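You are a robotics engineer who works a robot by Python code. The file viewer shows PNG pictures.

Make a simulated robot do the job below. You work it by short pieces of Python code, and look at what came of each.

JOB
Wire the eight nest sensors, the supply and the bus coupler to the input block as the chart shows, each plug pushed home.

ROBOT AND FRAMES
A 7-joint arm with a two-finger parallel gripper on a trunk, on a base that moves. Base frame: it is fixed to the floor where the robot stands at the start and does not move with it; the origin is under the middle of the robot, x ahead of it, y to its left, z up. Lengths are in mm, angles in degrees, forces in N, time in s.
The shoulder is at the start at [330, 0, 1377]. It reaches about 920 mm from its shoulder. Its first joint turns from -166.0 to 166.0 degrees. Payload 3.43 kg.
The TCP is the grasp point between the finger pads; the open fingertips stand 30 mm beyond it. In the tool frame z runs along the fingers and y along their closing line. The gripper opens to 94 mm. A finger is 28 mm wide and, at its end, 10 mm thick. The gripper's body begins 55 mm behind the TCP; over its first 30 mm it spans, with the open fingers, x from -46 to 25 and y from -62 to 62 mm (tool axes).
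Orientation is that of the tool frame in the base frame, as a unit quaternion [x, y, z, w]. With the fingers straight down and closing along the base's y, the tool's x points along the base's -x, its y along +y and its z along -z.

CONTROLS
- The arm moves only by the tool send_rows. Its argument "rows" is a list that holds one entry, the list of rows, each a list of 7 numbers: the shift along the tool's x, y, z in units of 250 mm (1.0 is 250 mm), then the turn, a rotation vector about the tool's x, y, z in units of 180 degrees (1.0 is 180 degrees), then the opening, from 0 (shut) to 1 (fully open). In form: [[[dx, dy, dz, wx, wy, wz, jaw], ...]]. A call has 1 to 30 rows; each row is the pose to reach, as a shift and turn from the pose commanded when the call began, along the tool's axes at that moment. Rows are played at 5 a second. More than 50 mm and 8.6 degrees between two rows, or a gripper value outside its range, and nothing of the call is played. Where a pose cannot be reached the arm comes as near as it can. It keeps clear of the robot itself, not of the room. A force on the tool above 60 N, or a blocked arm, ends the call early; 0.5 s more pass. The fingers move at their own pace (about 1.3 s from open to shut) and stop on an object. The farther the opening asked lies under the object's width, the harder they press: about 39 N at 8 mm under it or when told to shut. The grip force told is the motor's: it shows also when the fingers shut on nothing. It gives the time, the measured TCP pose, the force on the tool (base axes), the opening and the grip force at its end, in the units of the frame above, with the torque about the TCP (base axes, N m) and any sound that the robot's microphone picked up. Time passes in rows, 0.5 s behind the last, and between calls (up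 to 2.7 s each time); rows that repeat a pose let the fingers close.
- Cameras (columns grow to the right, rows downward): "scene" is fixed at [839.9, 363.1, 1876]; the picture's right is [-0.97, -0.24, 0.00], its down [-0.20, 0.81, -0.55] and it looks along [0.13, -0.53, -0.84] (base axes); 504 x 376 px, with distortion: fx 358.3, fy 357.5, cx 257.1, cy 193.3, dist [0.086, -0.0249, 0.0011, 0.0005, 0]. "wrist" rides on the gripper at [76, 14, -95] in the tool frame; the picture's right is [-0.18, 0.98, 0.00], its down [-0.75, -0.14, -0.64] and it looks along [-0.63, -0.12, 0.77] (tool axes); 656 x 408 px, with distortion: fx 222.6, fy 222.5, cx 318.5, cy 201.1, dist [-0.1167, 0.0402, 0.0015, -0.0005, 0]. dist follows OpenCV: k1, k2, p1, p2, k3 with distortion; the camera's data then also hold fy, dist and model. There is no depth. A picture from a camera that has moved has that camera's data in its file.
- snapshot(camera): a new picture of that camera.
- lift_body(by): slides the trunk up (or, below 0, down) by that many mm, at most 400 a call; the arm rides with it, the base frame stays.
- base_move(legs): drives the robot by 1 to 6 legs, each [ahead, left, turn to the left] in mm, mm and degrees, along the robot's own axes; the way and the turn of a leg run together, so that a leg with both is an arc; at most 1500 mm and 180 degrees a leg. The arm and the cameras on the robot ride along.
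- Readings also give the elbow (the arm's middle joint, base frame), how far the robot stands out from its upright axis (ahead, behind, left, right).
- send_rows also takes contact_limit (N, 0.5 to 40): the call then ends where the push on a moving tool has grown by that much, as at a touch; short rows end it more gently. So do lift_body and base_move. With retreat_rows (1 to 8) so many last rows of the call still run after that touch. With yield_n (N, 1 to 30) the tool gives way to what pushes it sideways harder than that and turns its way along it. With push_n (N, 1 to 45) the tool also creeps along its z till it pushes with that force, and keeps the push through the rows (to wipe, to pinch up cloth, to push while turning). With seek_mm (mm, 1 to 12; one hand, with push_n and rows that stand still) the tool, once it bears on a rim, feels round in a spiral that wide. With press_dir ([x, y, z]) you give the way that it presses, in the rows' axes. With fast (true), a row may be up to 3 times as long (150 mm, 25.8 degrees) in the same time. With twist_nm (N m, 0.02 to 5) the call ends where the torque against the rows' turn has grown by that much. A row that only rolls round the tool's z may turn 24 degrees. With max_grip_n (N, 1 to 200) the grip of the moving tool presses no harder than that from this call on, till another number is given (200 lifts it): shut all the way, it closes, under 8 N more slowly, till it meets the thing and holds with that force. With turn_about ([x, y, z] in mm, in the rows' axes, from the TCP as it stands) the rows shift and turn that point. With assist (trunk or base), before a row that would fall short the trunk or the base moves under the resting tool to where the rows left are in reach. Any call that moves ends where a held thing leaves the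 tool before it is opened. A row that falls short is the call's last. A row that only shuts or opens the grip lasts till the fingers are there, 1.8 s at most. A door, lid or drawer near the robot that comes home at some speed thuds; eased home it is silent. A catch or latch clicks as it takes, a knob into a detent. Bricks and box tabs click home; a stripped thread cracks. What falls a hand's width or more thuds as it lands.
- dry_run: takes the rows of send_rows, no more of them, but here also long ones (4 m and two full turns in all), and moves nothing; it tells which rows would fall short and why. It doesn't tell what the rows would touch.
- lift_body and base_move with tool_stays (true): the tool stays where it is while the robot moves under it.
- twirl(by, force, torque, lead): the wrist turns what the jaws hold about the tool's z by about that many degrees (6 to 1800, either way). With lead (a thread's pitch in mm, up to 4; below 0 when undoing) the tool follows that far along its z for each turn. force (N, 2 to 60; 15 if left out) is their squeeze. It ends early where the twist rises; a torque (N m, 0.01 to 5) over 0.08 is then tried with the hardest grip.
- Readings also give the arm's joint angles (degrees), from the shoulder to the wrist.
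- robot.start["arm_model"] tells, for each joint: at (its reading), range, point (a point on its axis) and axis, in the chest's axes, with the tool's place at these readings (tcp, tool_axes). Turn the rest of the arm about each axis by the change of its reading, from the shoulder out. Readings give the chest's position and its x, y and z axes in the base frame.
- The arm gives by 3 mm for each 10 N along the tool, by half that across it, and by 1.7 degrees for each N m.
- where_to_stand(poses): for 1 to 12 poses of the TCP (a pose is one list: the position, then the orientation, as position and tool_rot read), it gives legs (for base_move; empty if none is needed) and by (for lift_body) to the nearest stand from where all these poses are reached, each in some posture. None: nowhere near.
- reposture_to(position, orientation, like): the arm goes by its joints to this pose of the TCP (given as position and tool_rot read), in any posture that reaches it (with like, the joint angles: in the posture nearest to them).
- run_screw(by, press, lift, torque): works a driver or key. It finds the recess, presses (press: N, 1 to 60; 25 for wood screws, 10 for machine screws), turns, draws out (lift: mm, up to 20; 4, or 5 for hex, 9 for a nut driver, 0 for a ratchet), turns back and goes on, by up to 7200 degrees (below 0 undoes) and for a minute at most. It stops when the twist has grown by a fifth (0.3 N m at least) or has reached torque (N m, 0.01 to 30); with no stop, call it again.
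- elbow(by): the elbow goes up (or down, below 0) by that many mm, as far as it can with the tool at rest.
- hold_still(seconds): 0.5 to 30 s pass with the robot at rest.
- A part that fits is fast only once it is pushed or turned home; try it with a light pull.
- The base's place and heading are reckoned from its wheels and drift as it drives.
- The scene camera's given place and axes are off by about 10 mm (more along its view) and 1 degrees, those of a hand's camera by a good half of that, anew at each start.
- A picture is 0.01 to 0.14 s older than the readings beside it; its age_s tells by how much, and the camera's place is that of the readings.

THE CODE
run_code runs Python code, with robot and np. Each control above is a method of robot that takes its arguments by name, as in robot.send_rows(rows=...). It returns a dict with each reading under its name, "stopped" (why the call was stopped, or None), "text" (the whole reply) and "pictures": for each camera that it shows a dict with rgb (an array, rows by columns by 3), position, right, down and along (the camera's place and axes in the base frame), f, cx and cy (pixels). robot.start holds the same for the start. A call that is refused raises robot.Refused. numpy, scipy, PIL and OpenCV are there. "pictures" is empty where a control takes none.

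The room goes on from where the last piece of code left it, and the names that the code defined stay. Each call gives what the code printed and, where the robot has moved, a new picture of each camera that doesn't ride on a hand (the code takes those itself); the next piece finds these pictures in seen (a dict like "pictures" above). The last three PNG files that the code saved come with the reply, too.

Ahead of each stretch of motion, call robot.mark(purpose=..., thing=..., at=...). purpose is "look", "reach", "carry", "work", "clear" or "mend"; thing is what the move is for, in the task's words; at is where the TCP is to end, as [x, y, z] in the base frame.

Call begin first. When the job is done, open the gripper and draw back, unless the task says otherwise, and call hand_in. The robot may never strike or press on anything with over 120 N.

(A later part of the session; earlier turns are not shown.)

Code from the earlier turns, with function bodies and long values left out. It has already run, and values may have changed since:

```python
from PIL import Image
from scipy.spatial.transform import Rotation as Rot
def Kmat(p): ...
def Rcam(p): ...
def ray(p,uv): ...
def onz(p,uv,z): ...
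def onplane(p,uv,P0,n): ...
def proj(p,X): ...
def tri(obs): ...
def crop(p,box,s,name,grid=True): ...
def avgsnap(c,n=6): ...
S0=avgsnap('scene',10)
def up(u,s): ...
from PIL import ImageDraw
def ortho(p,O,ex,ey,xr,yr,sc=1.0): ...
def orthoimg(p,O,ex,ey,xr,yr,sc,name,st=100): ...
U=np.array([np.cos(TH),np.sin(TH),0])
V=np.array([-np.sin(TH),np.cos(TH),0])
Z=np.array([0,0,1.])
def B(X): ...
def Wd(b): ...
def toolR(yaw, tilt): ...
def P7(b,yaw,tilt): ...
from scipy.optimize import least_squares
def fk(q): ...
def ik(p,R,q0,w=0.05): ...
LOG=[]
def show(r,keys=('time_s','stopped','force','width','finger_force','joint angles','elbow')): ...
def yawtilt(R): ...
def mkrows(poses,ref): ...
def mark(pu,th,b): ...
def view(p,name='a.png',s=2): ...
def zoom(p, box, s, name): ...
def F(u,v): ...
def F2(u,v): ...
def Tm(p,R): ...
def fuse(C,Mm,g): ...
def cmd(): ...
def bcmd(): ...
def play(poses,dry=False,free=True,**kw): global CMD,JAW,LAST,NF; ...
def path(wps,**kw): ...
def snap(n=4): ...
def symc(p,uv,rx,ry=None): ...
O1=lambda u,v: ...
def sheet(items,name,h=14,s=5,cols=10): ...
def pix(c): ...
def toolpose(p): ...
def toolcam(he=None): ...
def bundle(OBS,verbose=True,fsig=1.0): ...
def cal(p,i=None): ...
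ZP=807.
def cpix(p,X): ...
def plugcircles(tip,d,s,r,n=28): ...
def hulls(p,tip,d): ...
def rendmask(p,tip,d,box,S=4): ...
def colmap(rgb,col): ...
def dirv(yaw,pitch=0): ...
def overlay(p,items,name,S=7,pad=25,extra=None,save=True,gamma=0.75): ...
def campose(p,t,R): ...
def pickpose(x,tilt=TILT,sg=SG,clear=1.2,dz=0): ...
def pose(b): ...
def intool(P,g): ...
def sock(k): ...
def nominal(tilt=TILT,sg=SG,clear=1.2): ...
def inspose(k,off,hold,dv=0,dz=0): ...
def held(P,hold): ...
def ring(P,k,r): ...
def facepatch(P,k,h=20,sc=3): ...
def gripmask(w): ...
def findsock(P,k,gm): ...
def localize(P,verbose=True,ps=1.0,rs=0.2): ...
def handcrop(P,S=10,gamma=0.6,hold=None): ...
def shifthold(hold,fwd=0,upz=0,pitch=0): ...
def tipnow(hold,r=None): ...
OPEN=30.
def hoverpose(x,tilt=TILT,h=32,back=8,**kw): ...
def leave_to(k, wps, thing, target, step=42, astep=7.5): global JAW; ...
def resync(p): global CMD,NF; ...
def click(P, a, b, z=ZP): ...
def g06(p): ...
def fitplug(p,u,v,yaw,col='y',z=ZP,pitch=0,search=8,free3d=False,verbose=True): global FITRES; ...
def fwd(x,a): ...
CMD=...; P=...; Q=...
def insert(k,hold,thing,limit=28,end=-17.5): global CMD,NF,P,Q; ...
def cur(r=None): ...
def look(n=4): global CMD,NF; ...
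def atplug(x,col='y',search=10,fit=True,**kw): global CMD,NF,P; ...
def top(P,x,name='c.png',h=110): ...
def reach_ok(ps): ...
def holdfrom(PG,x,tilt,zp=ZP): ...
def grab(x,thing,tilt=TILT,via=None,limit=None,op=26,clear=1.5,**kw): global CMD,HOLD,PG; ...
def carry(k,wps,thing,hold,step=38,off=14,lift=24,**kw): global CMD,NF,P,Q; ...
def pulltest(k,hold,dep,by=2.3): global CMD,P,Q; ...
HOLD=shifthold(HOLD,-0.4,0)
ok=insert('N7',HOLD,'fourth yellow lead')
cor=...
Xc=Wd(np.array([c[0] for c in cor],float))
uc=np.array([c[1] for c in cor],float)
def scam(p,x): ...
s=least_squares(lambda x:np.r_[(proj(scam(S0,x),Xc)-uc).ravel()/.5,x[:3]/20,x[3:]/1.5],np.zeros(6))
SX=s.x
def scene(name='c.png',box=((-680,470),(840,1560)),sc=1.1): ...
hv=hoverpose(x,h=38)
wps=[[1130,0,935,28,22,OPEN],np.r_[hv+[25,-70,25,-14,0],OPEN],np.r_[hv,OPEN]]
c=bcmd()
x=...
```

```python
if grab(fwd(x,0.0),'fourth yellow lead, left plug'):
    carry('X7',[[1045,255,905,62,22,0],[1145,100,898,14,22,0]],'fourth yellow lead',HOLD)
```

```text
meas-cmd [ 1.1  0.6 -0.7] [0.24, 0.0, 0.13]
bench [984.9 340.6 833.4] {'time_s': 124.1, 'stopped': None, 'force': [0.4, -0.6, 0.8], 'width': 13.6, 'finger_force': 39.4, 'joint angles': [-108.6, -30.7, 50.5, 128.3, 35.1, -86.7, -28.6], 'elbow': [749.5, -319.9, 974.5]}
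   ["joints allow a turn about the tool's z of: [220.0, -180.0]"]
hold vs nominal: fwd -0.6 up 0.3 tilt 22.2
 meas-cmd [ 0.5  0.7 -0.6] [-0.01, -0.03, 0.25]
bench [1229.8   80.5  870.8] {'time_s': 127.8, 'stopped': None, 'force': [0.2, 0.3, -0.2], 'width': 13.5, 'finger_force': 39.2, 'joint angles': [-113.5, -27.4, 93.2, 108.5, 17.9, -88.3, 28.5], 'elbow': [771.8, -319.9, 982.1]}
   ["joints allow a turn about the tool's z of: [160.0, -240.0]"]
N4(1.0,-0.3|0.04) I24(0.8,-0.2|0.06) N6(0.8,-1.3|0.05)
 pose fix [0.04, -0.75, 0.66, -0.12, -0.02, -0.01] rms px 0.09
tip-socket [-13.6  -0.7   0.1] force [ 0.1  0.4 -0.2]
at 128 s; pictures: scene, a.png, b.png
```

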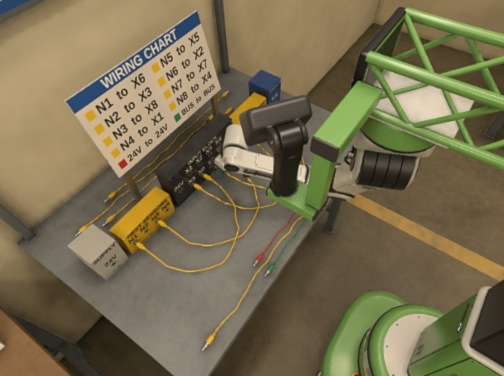

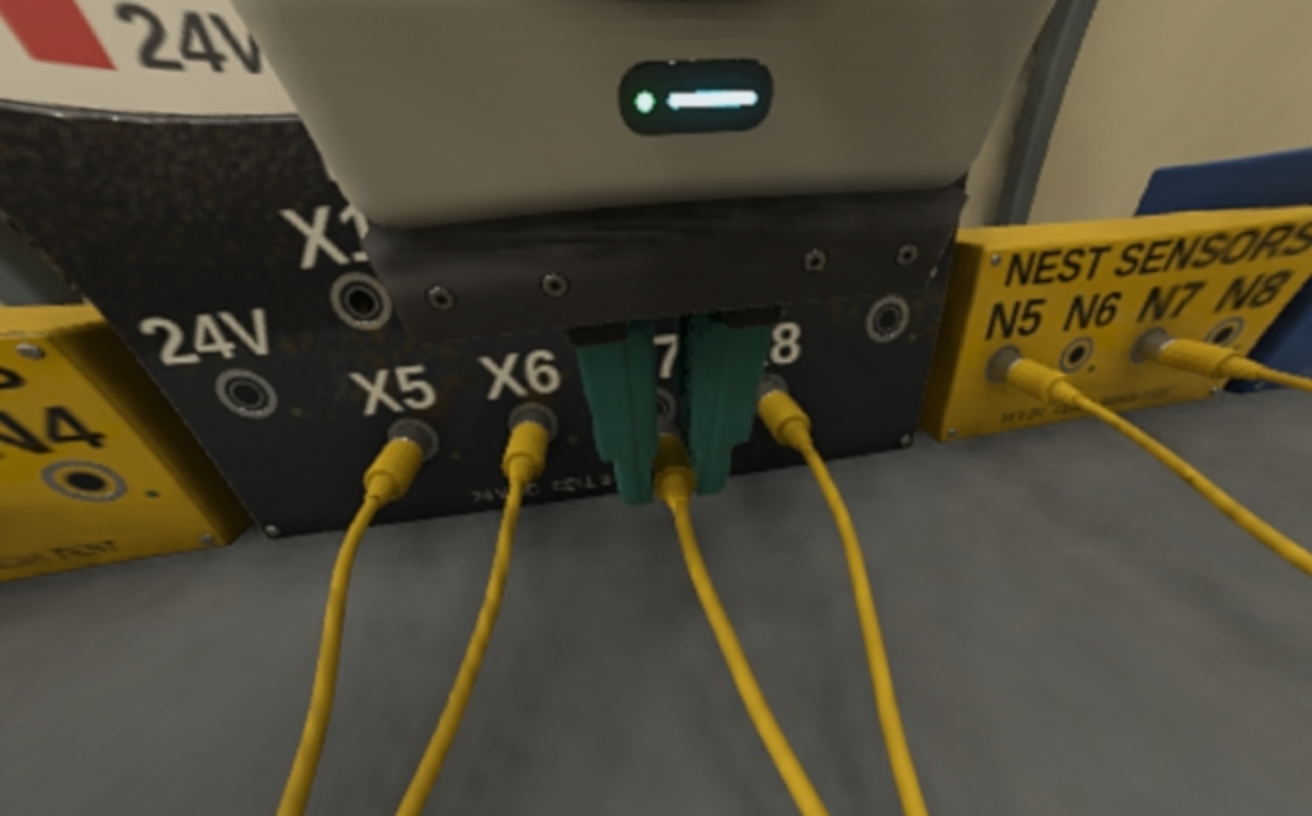

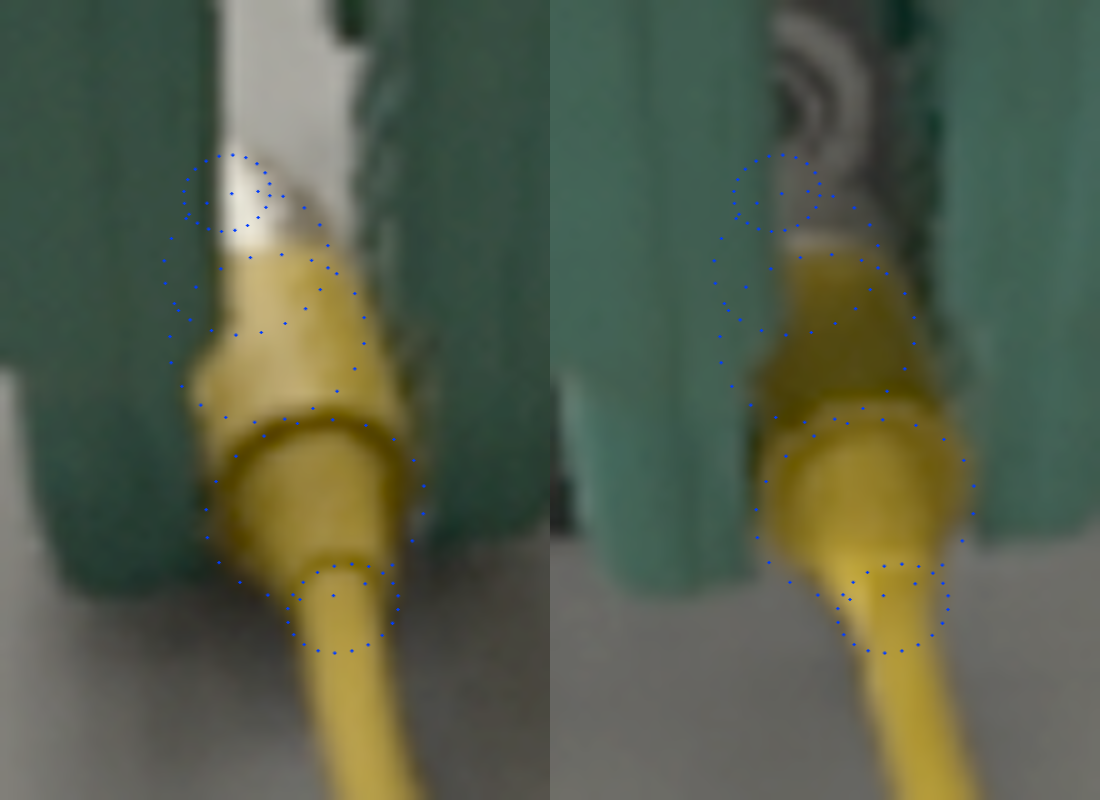

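```python
HOLD=shifthold(HOLD,0.8,0.1)
ok=insert('X7',HOLD,'fourth yellow lead');print(ok)
if ok:
    x=[938,266,90];hv=hoverpose(x,h=38)
    wps=[[1100,150,930,35,22,OPEN],np.r_[hv+[30,-25,22,-12,0],OPEN],np.r_[hv,OPEN]]
    c=bcmd()
    if reach_ok(path([c+[-12,0,30,0,0,0]]+wps+[np.r_[pickpose(x),OPEN]],step=42)):
        leave_to('X7',wps,'red lead, left plug',pickpose(x))
        x=atplug(x,col='r',search=8);top(P,x)
```

```text
meas-cmd [-5.4  0.4  0.5] [-0.06, 0.78, -0.31]
bench [1254.6   80.4  871.8] {'time_s': 129.8, 'stopped': None, 'force': [-18.8, 3.7, -0.8], 'width': 13.5, 'finger_force': 39.5, 'joint angles': [-120.0, -31.6, 96.7, 103.6, 21.2, -86.8, 31.3], 'elbow': [794.5, -339.7, 993.3]}
   ["joints allow a turn about the tool's z of: [160.0, -230.0]", 'heard: snap']
pushed: snap True force [-18.8  -3.5  -0.8] tip [12.   0.  -0.5] 4
 meas-cmd [ 2.9  1.1 -0.8] [-0.08, -0.3, -0.35]
bench [1255.2   81.   870.2] {'time_s': 130.4, 'stopped': None, 'force': [5.1, -6.7, -3.1], 'width': 13.5, 'finger_force': 39.0, 'joint angles': [-118.7, -30.8, 95.9, 104.3, 20.0, -86.0, 31.0], 'elbow': [791.7, -334.2, 991.1]}
   ["joints allow a turn about the tool's z of: [160.0, -230.0]"]
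pulled: force [ 7.2 -4.3 -3.1] tip [12.  -0.  -0.4]
True
 meas-cmd [ 2.3  1.4 -0.7] [-0.08, -0.3, -0.35]
bench [1254.5   81.3  870.3] {'time_s': 131.6, 'stopped': None, 'force': [-0.2, -1.4, -0.5], 'width': 29.7, 'finger_force': 0.2, 'joint angles': [-118.8, -30.9, 95.9, 104.3, 20.0, -86.0, 31.1], 'elbow': [791.7, -334.2, 991.1]}
   ['mean force: [1.51, -0.99, -1.05]', "joints allow a turn about the tool's z of: [160.0, -230.0]"]
 meas-cmd [0.2 1.  1.2] [0.22, -0.17, -0.1]
bench [938.6 253.2 873. ] {'time_s': 135.2, 'stopped': None, 'force': [0.1, -0.2, 0.0], 'width': 29.7, 'finger_force': 0.1, 'joint angles': [-86.8, -42.8, 33.9, 144.5, 31.1, -84.8, -21.3], 'elbow': [653.4, -367.5, 1014.8]}
   ["joints allow a turn about the tool's z of: [230.0, -180.0]"]

plug [939.5 265.1  90. ] res 0.0283
at 135 s; pictures: scene, a.png, b.png, c.png
```

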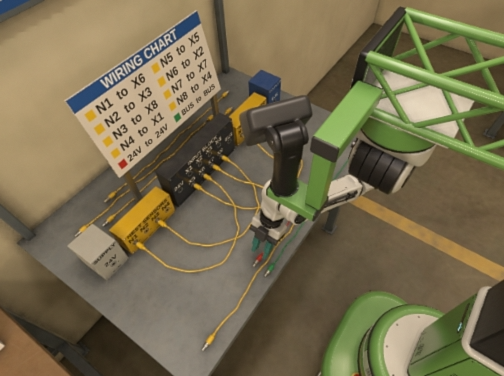

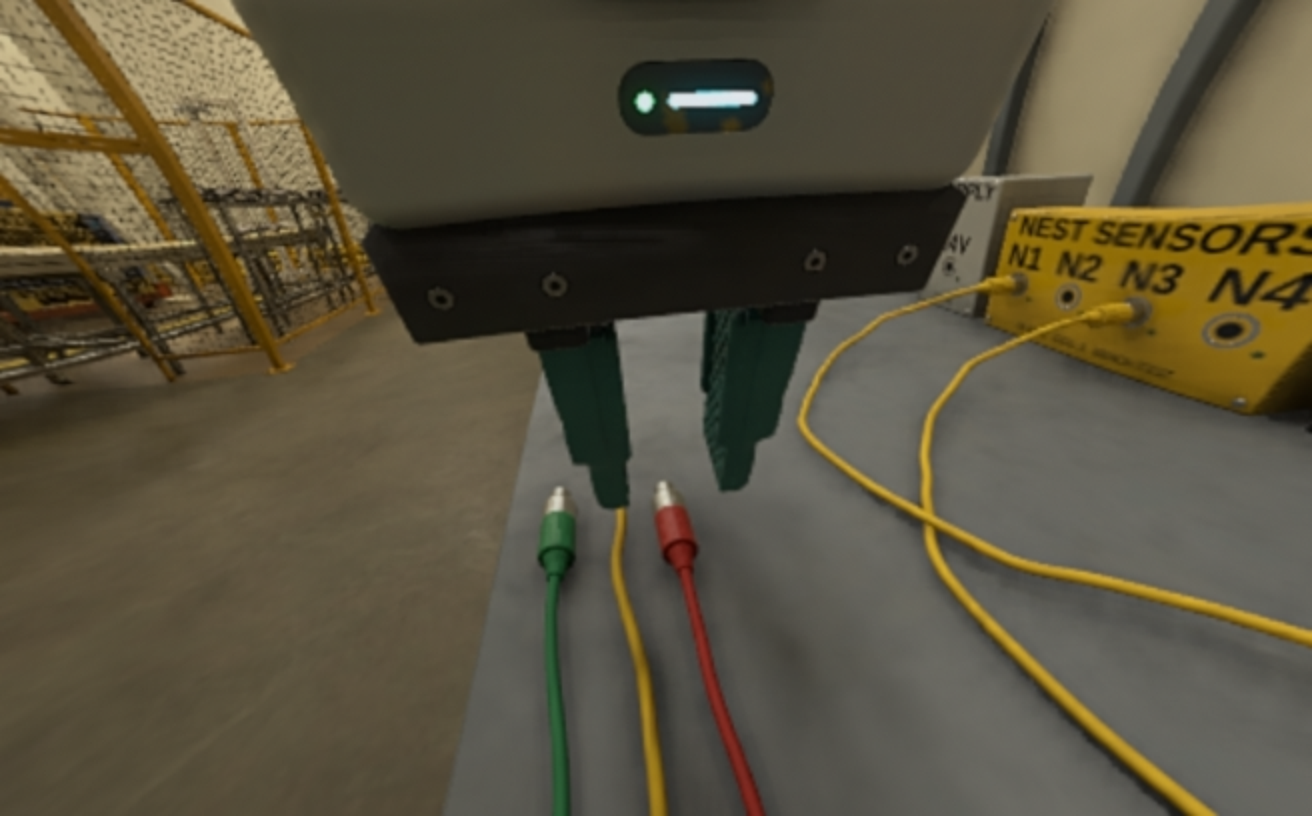

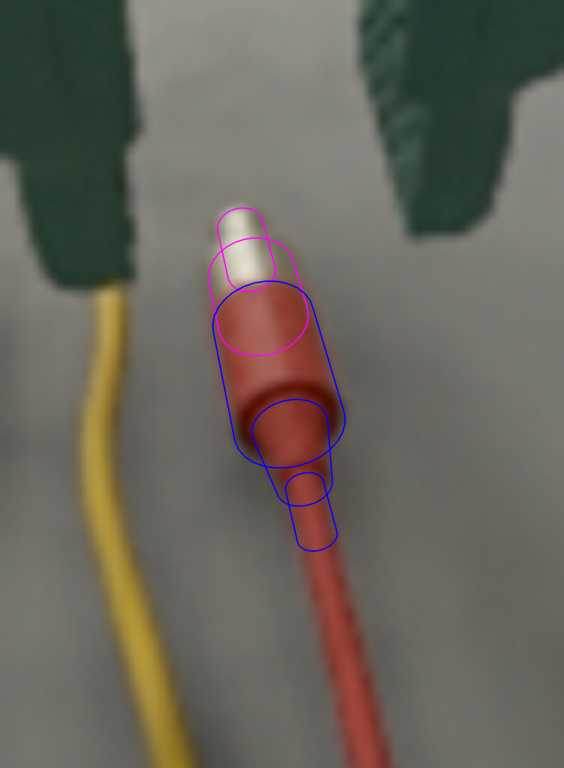

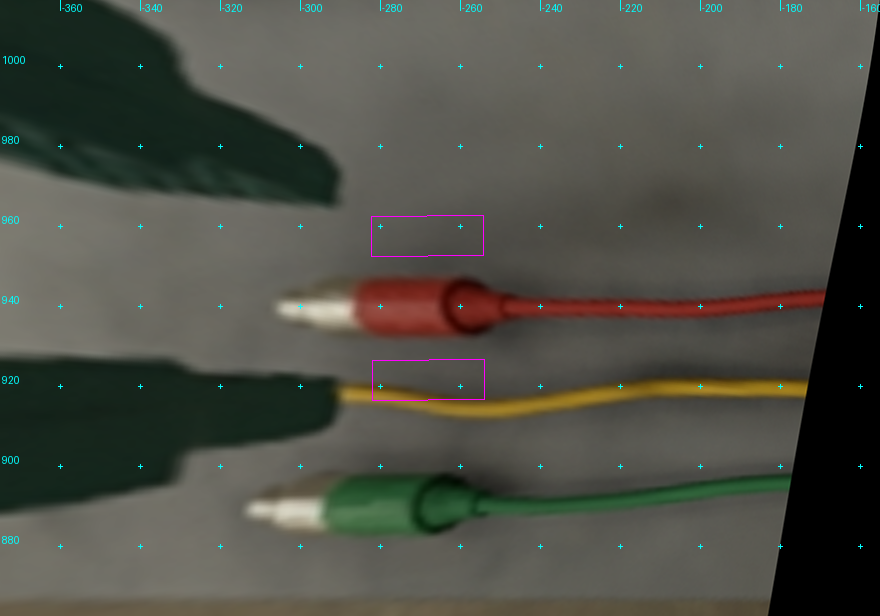

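```python
xx=fwd(x,0.3)+[0.5,0,0]
if grab(xx,'red lead, left plug',op=22):
    carry('S24',[[990,400,885,70,22,0],[1125,530,888,22,22,0]],'red lead',HOLD)
```

```text
meas-cmd [-1.   0.8 -0.2] [-0.0, 0.14, -0.2]
bench [939.4 260.4 833.9] {'time_s': 137.2, 'stopped': None, 'force': [-0.5, 0.4, 0.0], 'width': 13.3, 'finger_force': 38.7, 'joint angles': [-86.5, -41.2, 31.0, 138.2, 28.8, -80.4, -22.9], 'elbow': [654.5, -357.1, 1008.4]}
   ["joints allow a turn about the tool's z of: [230.0, -180.0]"]
hold vs nominal: fwd -1.2 up -0.1 tilt 22.0
 meas-cmd [-0.5  0.6 -1.5] [0.06, 0.23, 0.04]
bench [1228.3  546.5  870.4] {'time_s': 140.9, 'stopped': None, 'force': [-0.6, 0.3, -0.4], 'width': 13.3, 'finger_force': 38.9, 'joint angles': [-66.7, 45.8, 39.3, 53.4, -40.4, -74.3, 38.3], 'elbow': [943.7, 39.4, 1072.2]}
   ["joints allow a turn about the tool's z of: [140.0, -220.0]"]
N2(-1.0,-1.6|0.04) N4(-1.6,-1.5|0.05)
 pose fix [0.82, 0.09, 0.92, -0.02, -0.02, 0.05] rms px 0.04
tip-socket [-14.2   1.4  -0.4] force [-0.7  0.1 -0.4]
at 141 s; pictures: scene, a.png, b.png
```

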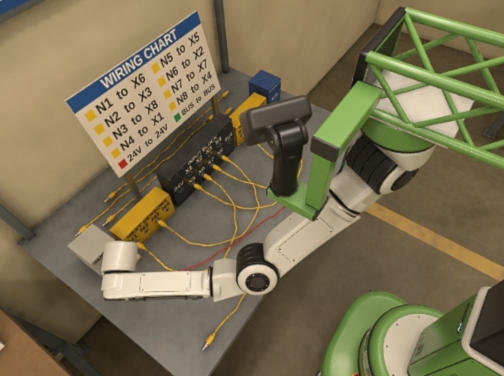

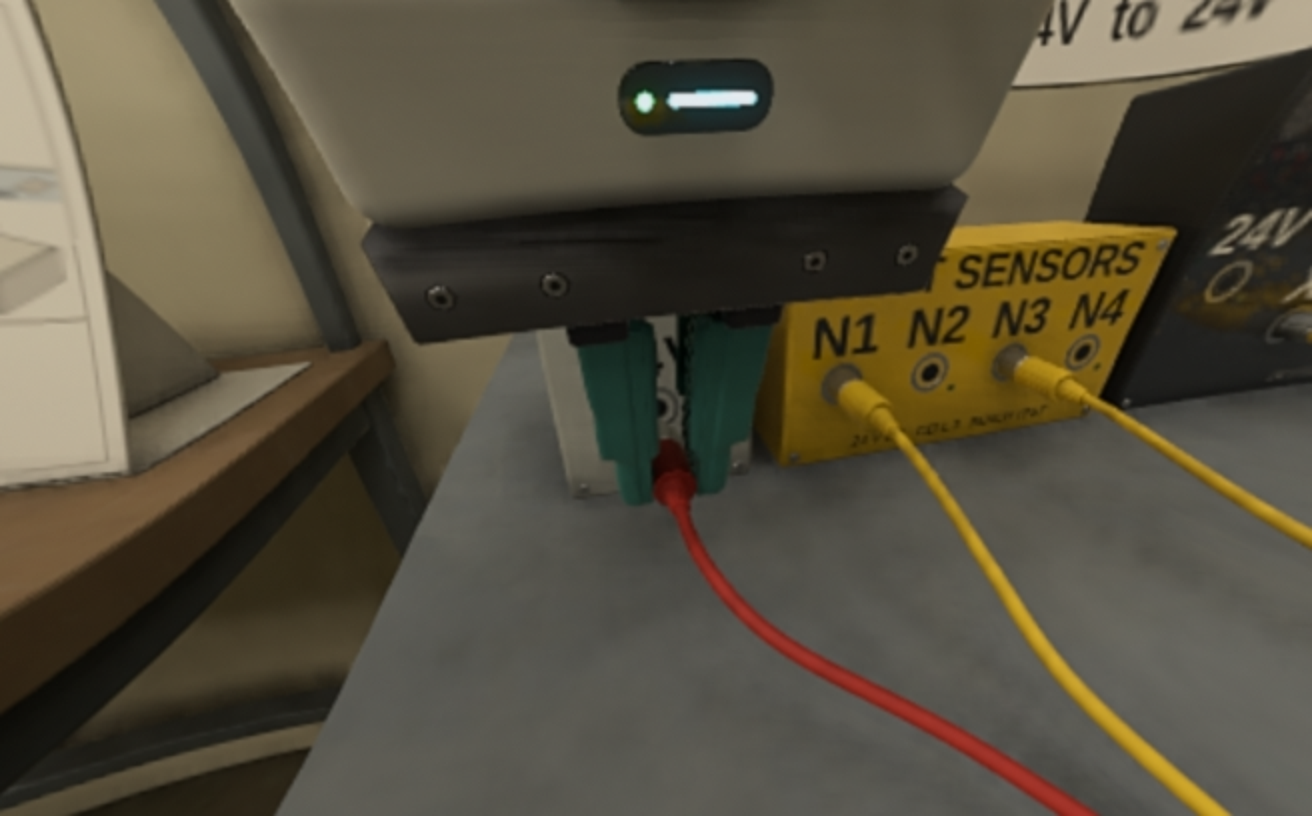

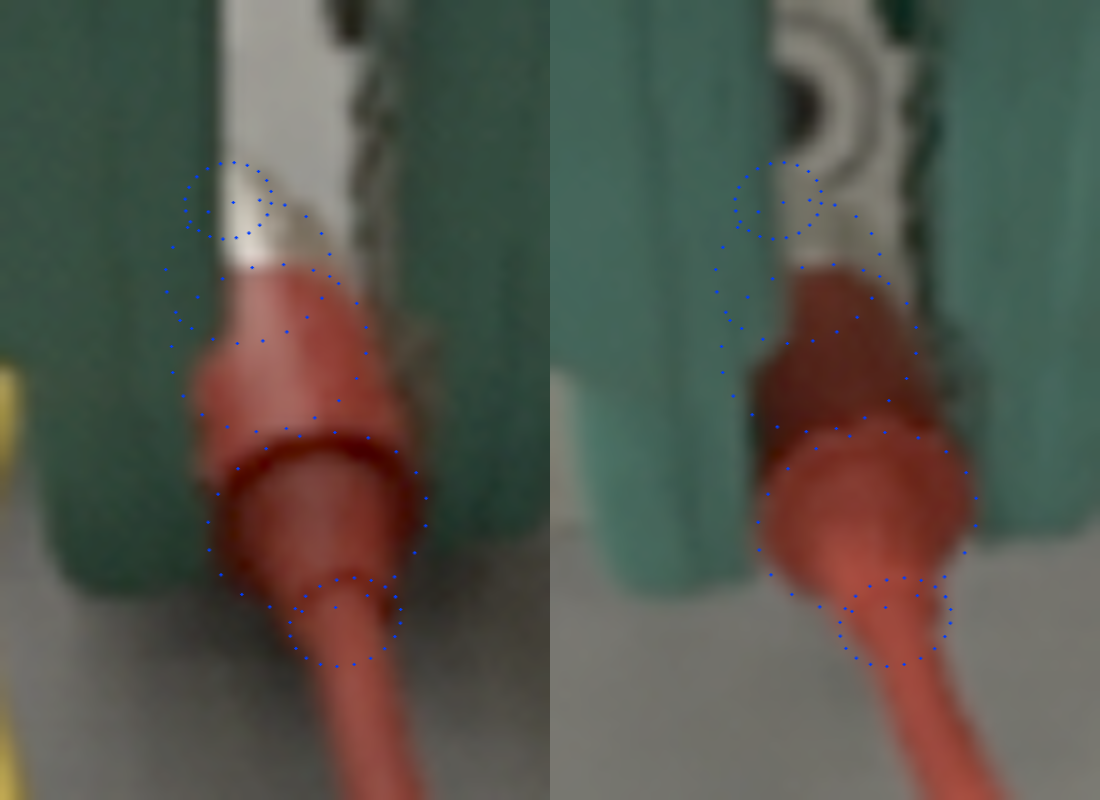

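```python
def slit(Q,k,name='b.png'):
    sc=20;im=Image.fromarray((255*(ortho(Q,Wd(sock(k)),-V,Z,(-15,15),(-15,15),sc)/255.)**.7).astype(np.uint8));d=ImageDraw.Draw(im)
    for r in(4.7,7.6,10.6):
        for t in np.linspace(0,2*np.pi,36): X,Y=(15+r*np.cos(t))*sc,(15+r*np.sin(t))*sc;d.ellipse([X-1,Y-1,X+1,Y+1],fill=(0,90,255))
    return np.array(im)
Image.fromarray(np.hstack([slit(Q,'S24'),slit(Q,'N2')])).save('b.png')
o=[p for p in LOG if any(s[0]=='S24' for s in p.get('socks',[]))];print(len(o))
for p in o:
    q,dx=localize(campose(p,*(toolpose(p))),ps=3,rs=.3,verbose=False);q2,dx=localize(q,ps=3,rs=.3)
```

```text
6
S24(-0.0,0.0|0.03) N2(0.0,-0.1|0.03) X1(0.0,0.0|0.15) X2(-0.0,-0.0|0.07)
 pose fix [-0.01, -0.06, 0.01, 0.0, -0.01, 0.01] rms px 0.03
S24(-0.0,0.0|0.04) N2(0.0,-0.0|0.03) I24(0.1,0.1|0.06) X1(-0.0,0.0|0.12) X2(-0.0,-0.0|0.09)
 pose fix [-0.01, -0.01, 0.01, 0.0, 0.01, 0.0] rms px 0.04
S24(-0.0,0.0|0.03) N2(-0.0,-0.0|0.04) I24(0.2,0.1|0.07) X1(-0.0,-0.0|0.09) X2(-0.0,0.0|0.08)
 pose fix [-0.01, -0.05, 0.02, 0.01, 0.02, 0.01] rms px 0.05
S24(0.0,-0.0|0.01) N4(0.0,-0.1|0.03) I24(0.0,0.1|0.11) X1(-0.1,-0.0|0.12)
 pose fix [-0.03, -0.05, 0.04, 0.01, 0.0, 0.02] rms px 0.05
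S24(-0.0,0.0|0.02) N4(0.1,-0.1|0.04) I24(-0.0,0.1|0.12)
 pose fix [-0.08, -0.1, 0.04, 0.02, 0.0, 0.04] rms px 0.04
S24(-0.0,0.0|0.02) N4(0.0,-0.1|0.03) I24(0.0,0.0|0.11)
 pose fix [-0.05, -0.06, 0.03, 0.01, -0.0, 0.03] rms px 0.04
at 141 s; pictures: b.png
```

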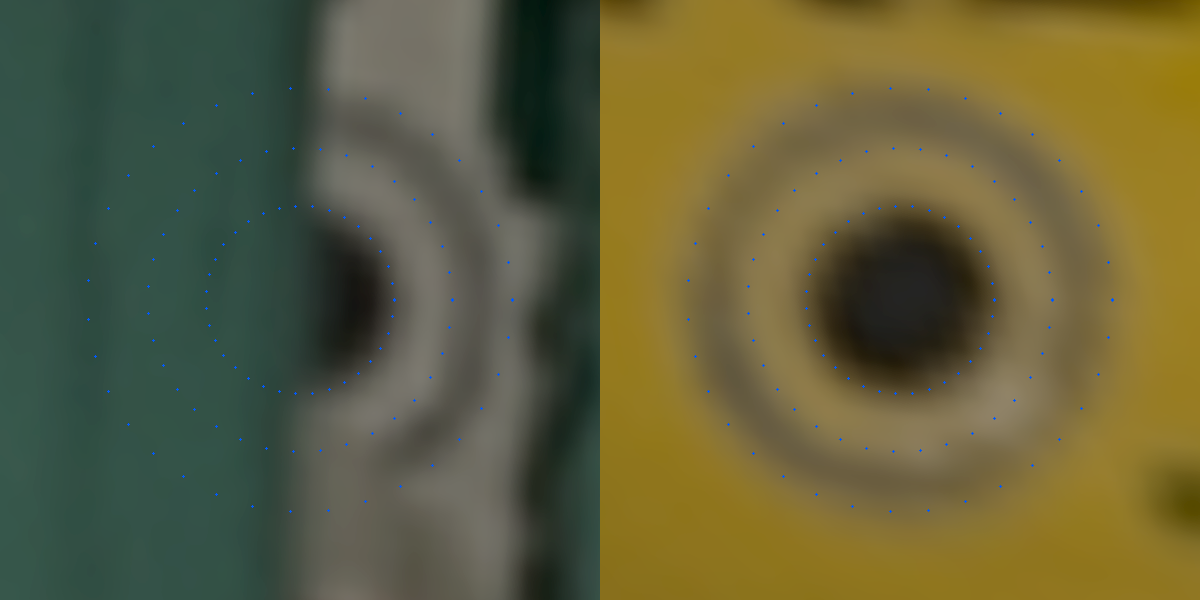

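```python
CMD[:3,3]+=Wd([0,-0.25,0])
ok=insert('S24',HOLD,'red lead');print(ok)
S=scene()
```

```text
meas-cmd [-4.9  0.4  0. ] [-0.17, 0.64, -0.46]
bench [1255.3  546.4  871.9] {'time_s': 143.3, 'stopped': None, 'force': [-19.7, 2.6, 4.2], 'width': 13.3, 'finger_force': 39.0, 'joint angles': [-61.5, 49.5, 37.3, 45.2, -41.1, -71.6, 39.6], 'elbow': [968.0, 34.6, 1089.1]}
   ["joints allow a turn about the tool's z of: [140.0, -220.0]", 'heard: snap']
pushed: snap True force [-19.3  -4.9   4.2] tip [11.3  0.1  0.5] 2
 meas-cmd [ 3.2  0.  -0.9] [0.21, -0.22, -0.3]
bench [1255.   546.   871.4] {'time_s': 144.2, 'stopped': None, 'force': [2.5, -1.3, -3.0], 'width': 13.3, 'finger_force': 38.8, 'joint angles': [-62.4, 48.5, 37.5, 47.1, -40.7, -71.4, 39.2], 'elbow': [966.2, 30.8, 1087.8]}
   ["joints allow a turn about the tool's z of: [140.0, -220.0]"]
pulled: force [ 2.8 -0.3 -3. ] tip [11.2 -0.   0.6]
True
at 144 s; pictures: scene, c.png
```

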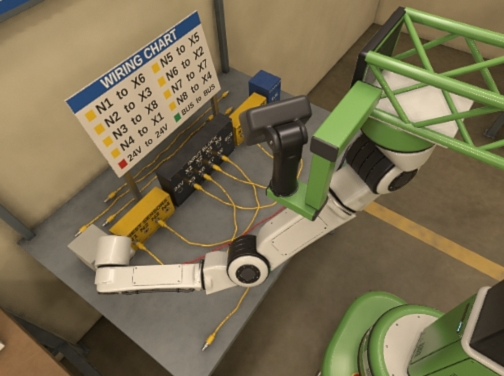

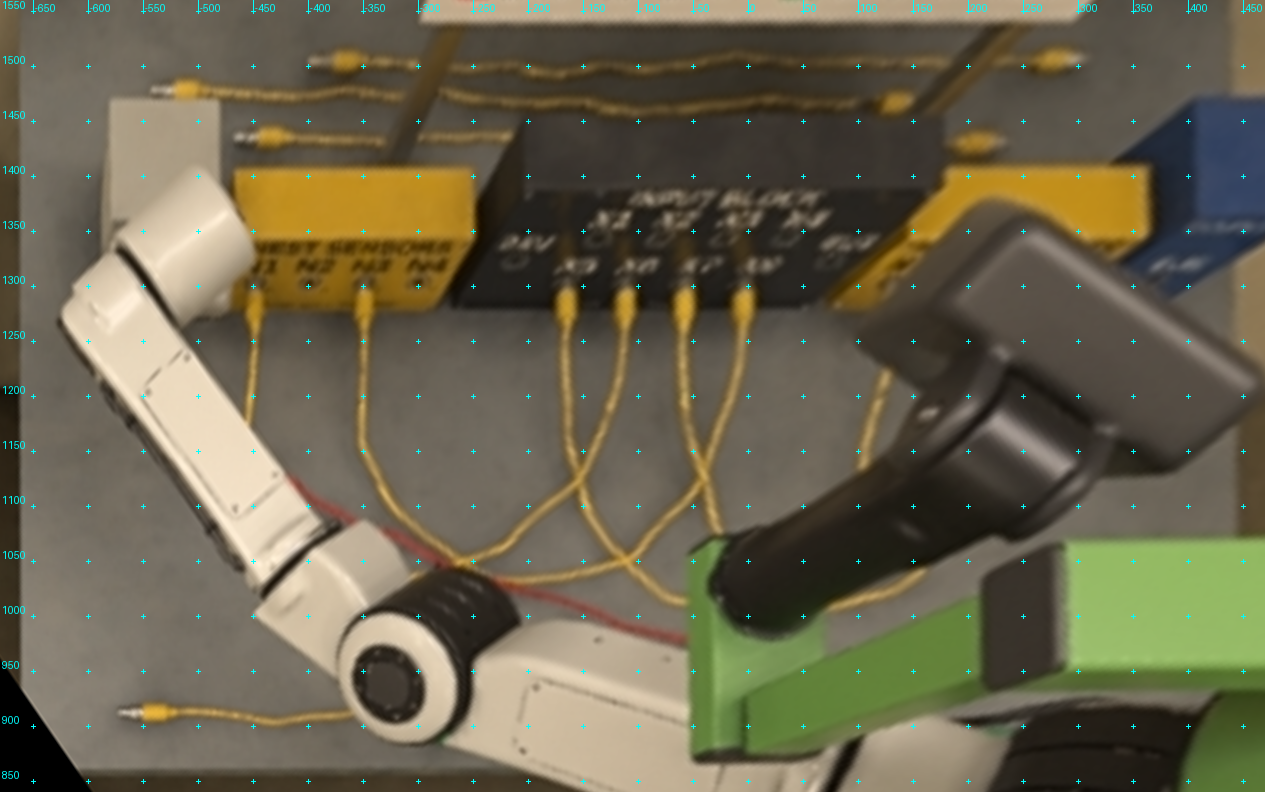

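```python
x=[965,5,-100];hv=hoverpose(x,h=48,back=12)
wps=[[1130,380,935,-22,22,OPEN],np.r_[hv+[25,80,25,16,0],OPEN],np.r_[hv,OPEN]]
c=bcmd()
if reach_ok(path([c+[-12,0,30,0,0,0]]+wps+[np.r_[pickpose(x),OPEN]],step=42)):
    leave_to('S24',wps,'red lead, right plug',pickpose(x))
    atplug(x,fit=False)
```

```text
meas-cmd [1.  1.2 0.8] [0.21, -0.22, -0.3]
bench [1252.8  547.2  873.1] {'time_s': 145.1, 'stopped': None, 'force': [1.3, 0.0, -0.4], 'width': 30.0, 'finger_force': 0.1, 'joint angles': [-62.6, 48.4, 37.5, 47.5, -40.8, -71.5, 39.3], 'elbow': [963.7, 33.4, 1084.3]}
   ['mean force: [1.44, -0.84, -1.05]', "joints allow a turn about the tool's z of: [140.0, -220.0]"]
 meas-cmd [-0.   2.9 -3. ] [0.38, 0.01, -0.27]
bench [968.7  28.3 878.8] {'time_s': 149.8, 'stopped': None, 'force': [0.6, -1.0, 0.3], 'width': 30.0, 'finger_force': 0.1, 'joint angles': [-98.4, 30.4, 118.1, 125.3, -48.3, -98.7, 63.9], 'elbow': [796.3, 15.7, 980.2]}
   ["joints allow a turn about the tool's z of: [200.0, -250.0]"]
at 150 s; pictures: scene, a.png
```

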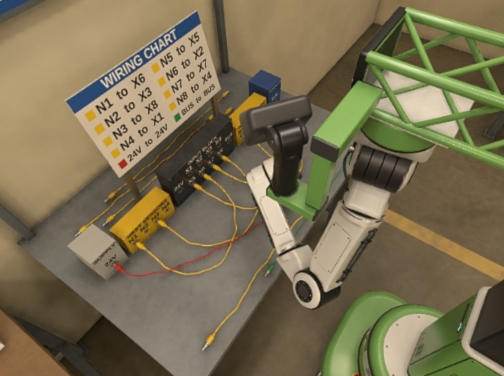

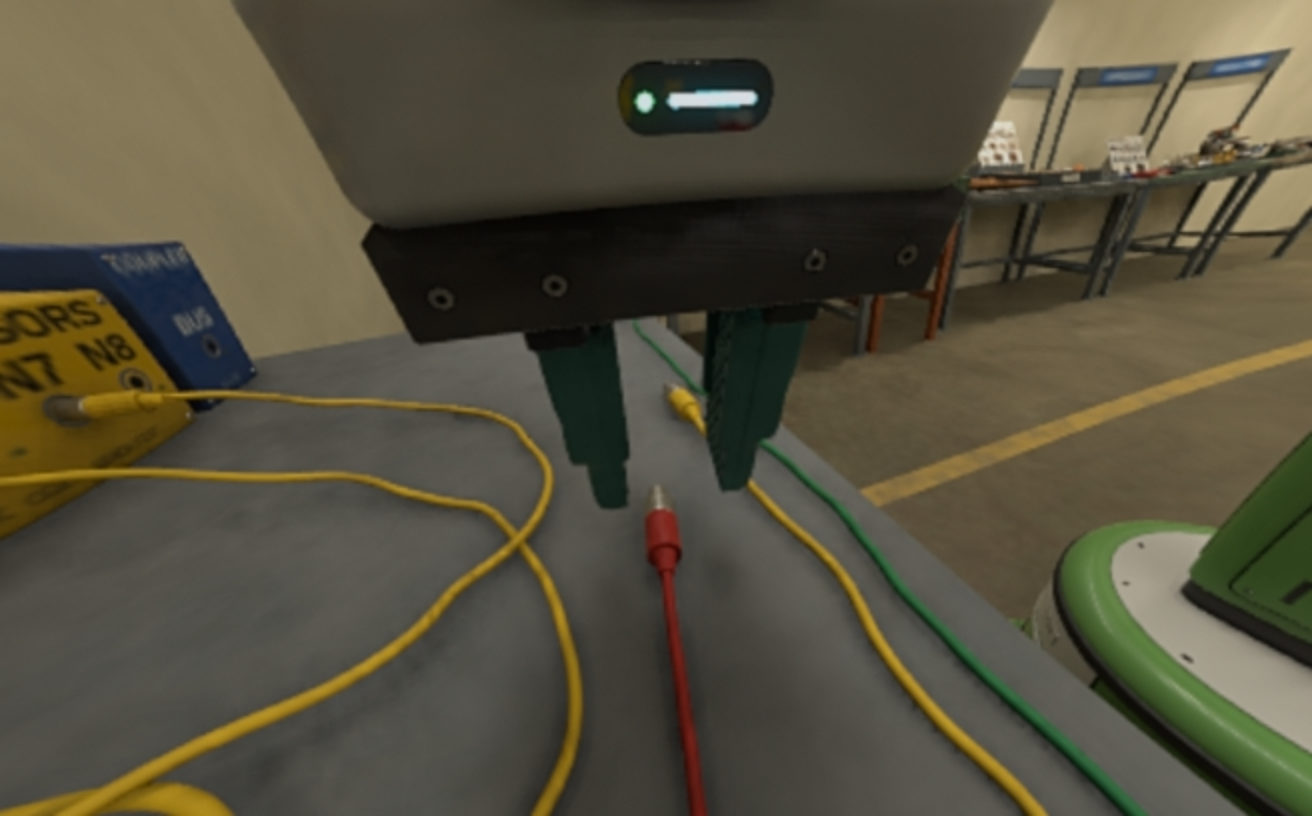

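```python
x0=click(P,(662,530),(658,495));x,g=fitplug(P,*x0,col='r',search=4);overlay(P,[g],'c.png',pad=30,S=6)
if FITRES<0.05 and grab(fwd(x,0.3),'red lead, right plug'):
    carry('I24',[[1020,85,905,-68,22,0],[1135,220,918,-16,22,0]],'red lead',HOLD)
```

```text
plug [ 968.     4.6 -104.4] res 0.0244
 meas-cmd [-1.7 -0.2  0.5] [-0.11, -0.24, -0.06]
bench [968.4  12.5 834.6] {'time_s': 151.8, 'stopped': None, 'force': [0.7, -0.3, 0.2], 'width': 13.5, 'finger_force': 38.7, 'joint angles': [-96.6, 30.3, 122.0, 118.4, -46.5, -92.2, 69.0], 'elbow': [798.9, 7.6, 977.5]}
   ["joints allow a turn about the tool's z of: [180.0, -260.0]"]
hold vs nominal: fwd -0.3 up -0.4 tilt 22.0
 meas-cmd [-0.7  0.5  1. ] [-0.03, 0.02, 0.14]
bench [1228.1  241.4  903.1] {'time_s': 155.6, 'stopped': None, 'force': [-0.3, 0.4, -0.5], 'width': 13.5, 'finger_force': 38.9, 'joint angles': [-64.4, 27.2, 57.1, 101.0, -25.1, -92.3, 0.1], 'elbow': [884.1, -40.9, 986.8]}
   ["joints allow a turn about the tool's z of: [220.0, -190.0]"]
N2(0.4,0.5|0.05) N4(0.4,0.4|0.02) X3(0.2,0.2|0.10) X4(0.4,0.3|0.09)
 pose fix [0.01, -0.33, -0.35, -0.03, 0.01, -0.0] rms px 0.03
tip-socket [-14.5   0.3   0.7] force [-0.4  0.3 -0.5]
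at 156 s; pictures: scene, c.png, a.png, b.png
```

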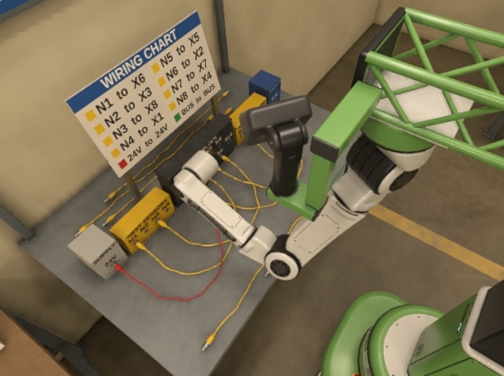

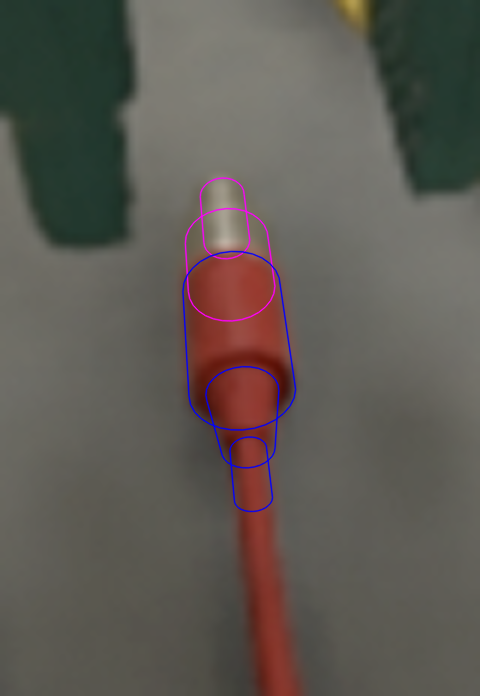

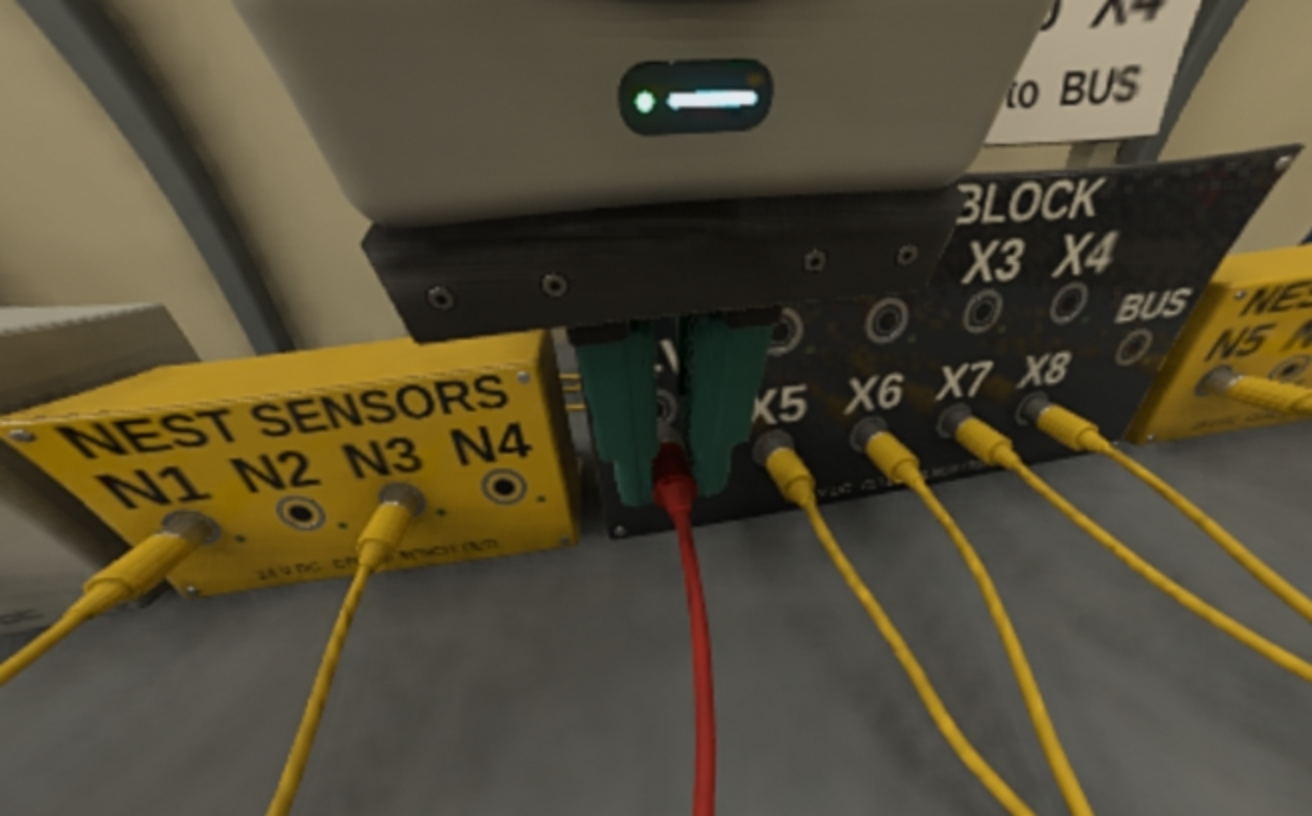

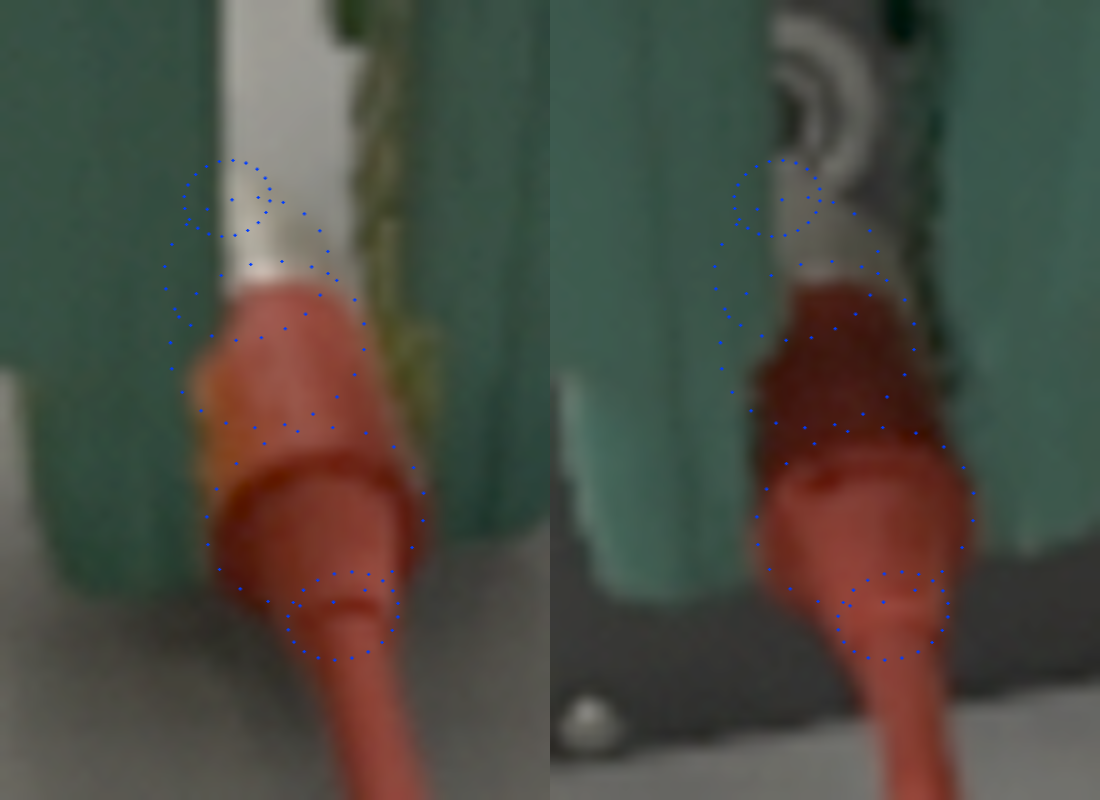

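```python
HOLD=shifthold(HOLD,-1.7,-0.25)
ok=insert('I24',HOLD,'red lead');print(ok)
if ok:
    x=[915,-107,-90];hv=hoverpose(x,h=38)
    wps=[[1100,100,945,-35,22,OPEN],np.r_[hv+[28,45,24,10,0],OPEN],np.r_[hv,OPEN]]
    c=bcmd()
    if reach_ok(path([c+[-12,0,30,0,0,0]]+wps+[np.r_[pickpose(x),OPEN]],step=42)):
        leave_to('I24',wps,'fifth yellow lead, right plug',pickpose(x))
        x=atplug(x,search=8);top(P,x)
```

```text
meas-cmd [-3.9  0.7  0.3] [-0.1, 0.85, 0.28]
bench [1258.   241.7  902.7] {'time_s': 157.7, 'stopped': None, 'force': [-14.9, 7.3, 0.6], 'width': 13.5, 'finger_force': 38.7, 'joint angles': [-58.0, 31.7, 54.1, 94.2, -26.6, -90.4, -1.7], 'elbow': [913.5, -43.9, 1004.3]}
   ["joints allow a turn about the tool's z of: [210.0, -190.0]", 'heard: snap']
pushed: snap True force [-16.5   1.3   0.6] tip [12.1  0.4 -0. ] 6
 meas-cmd [3.4 0.4 0.4] [0.08, 0.04, 0.16]
bench [1257.6  241.5  902.8] {'time_s': 158.2, 'stopped': None, 'force': [4.3, -1.5, -2.5], 'width': 13.5, 'finger_force': 39.2, 'joint angles': [-58.8, 30.9, 54.4, 95.1, -26.1, -89.8, -1.4], 'elbow': [912.4, -43.6, 999.8]}
   ["joints allow a turn about the tool's z of: [210.0, -190.0]"]
pulled: force [ 4.5  0.2 -2.5] tip [12.1  0.4  0.1]
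True
 meas-cmd [ 1.3  0.2 -0.9] [-0.06, 0.13, 0.13]
bench [1255.5  241.3  901.5] {'time_s': 160.0, 'stopped': None, 'force': [0.3, -0.4, 0.1], 'width': 29.7, 'finger_force': 0.1, 'joint angles': [-58.8, 30.8, 54.4, 95.2, -26.2, -89.9, -1.3], 'elbow': [912.4, -43.6, 999.8]}
   ['mean force: [0.1, -0.04, -0.5]', "joints allow a turn about the tool's z of: [210.0, -190.0]"]
 meas-cmd [-3.3  1.6  0.6] [0.16, -0.32, -0.12]
bench [912.1 -88.7 872.4] {'time_s': 163.5, 'stopped': None, 'force': [1.3, -0.2, 0.2], 'width': 29.7, 'finger_force': 0.2, 'joint angles': [-84.1, 26.9, 128.8, 129.5, -34.1, -92.0, 32.8], 'elbow': [818.3, -31.1, 967.7]}
   ["joints allow a turn about the tool's z of: [260.0, -210.0]"]

plug [ 916.  -103.8  -91.3] res 0.03
at 163 s; pictures: scene, a.png, b.png, c.png
```

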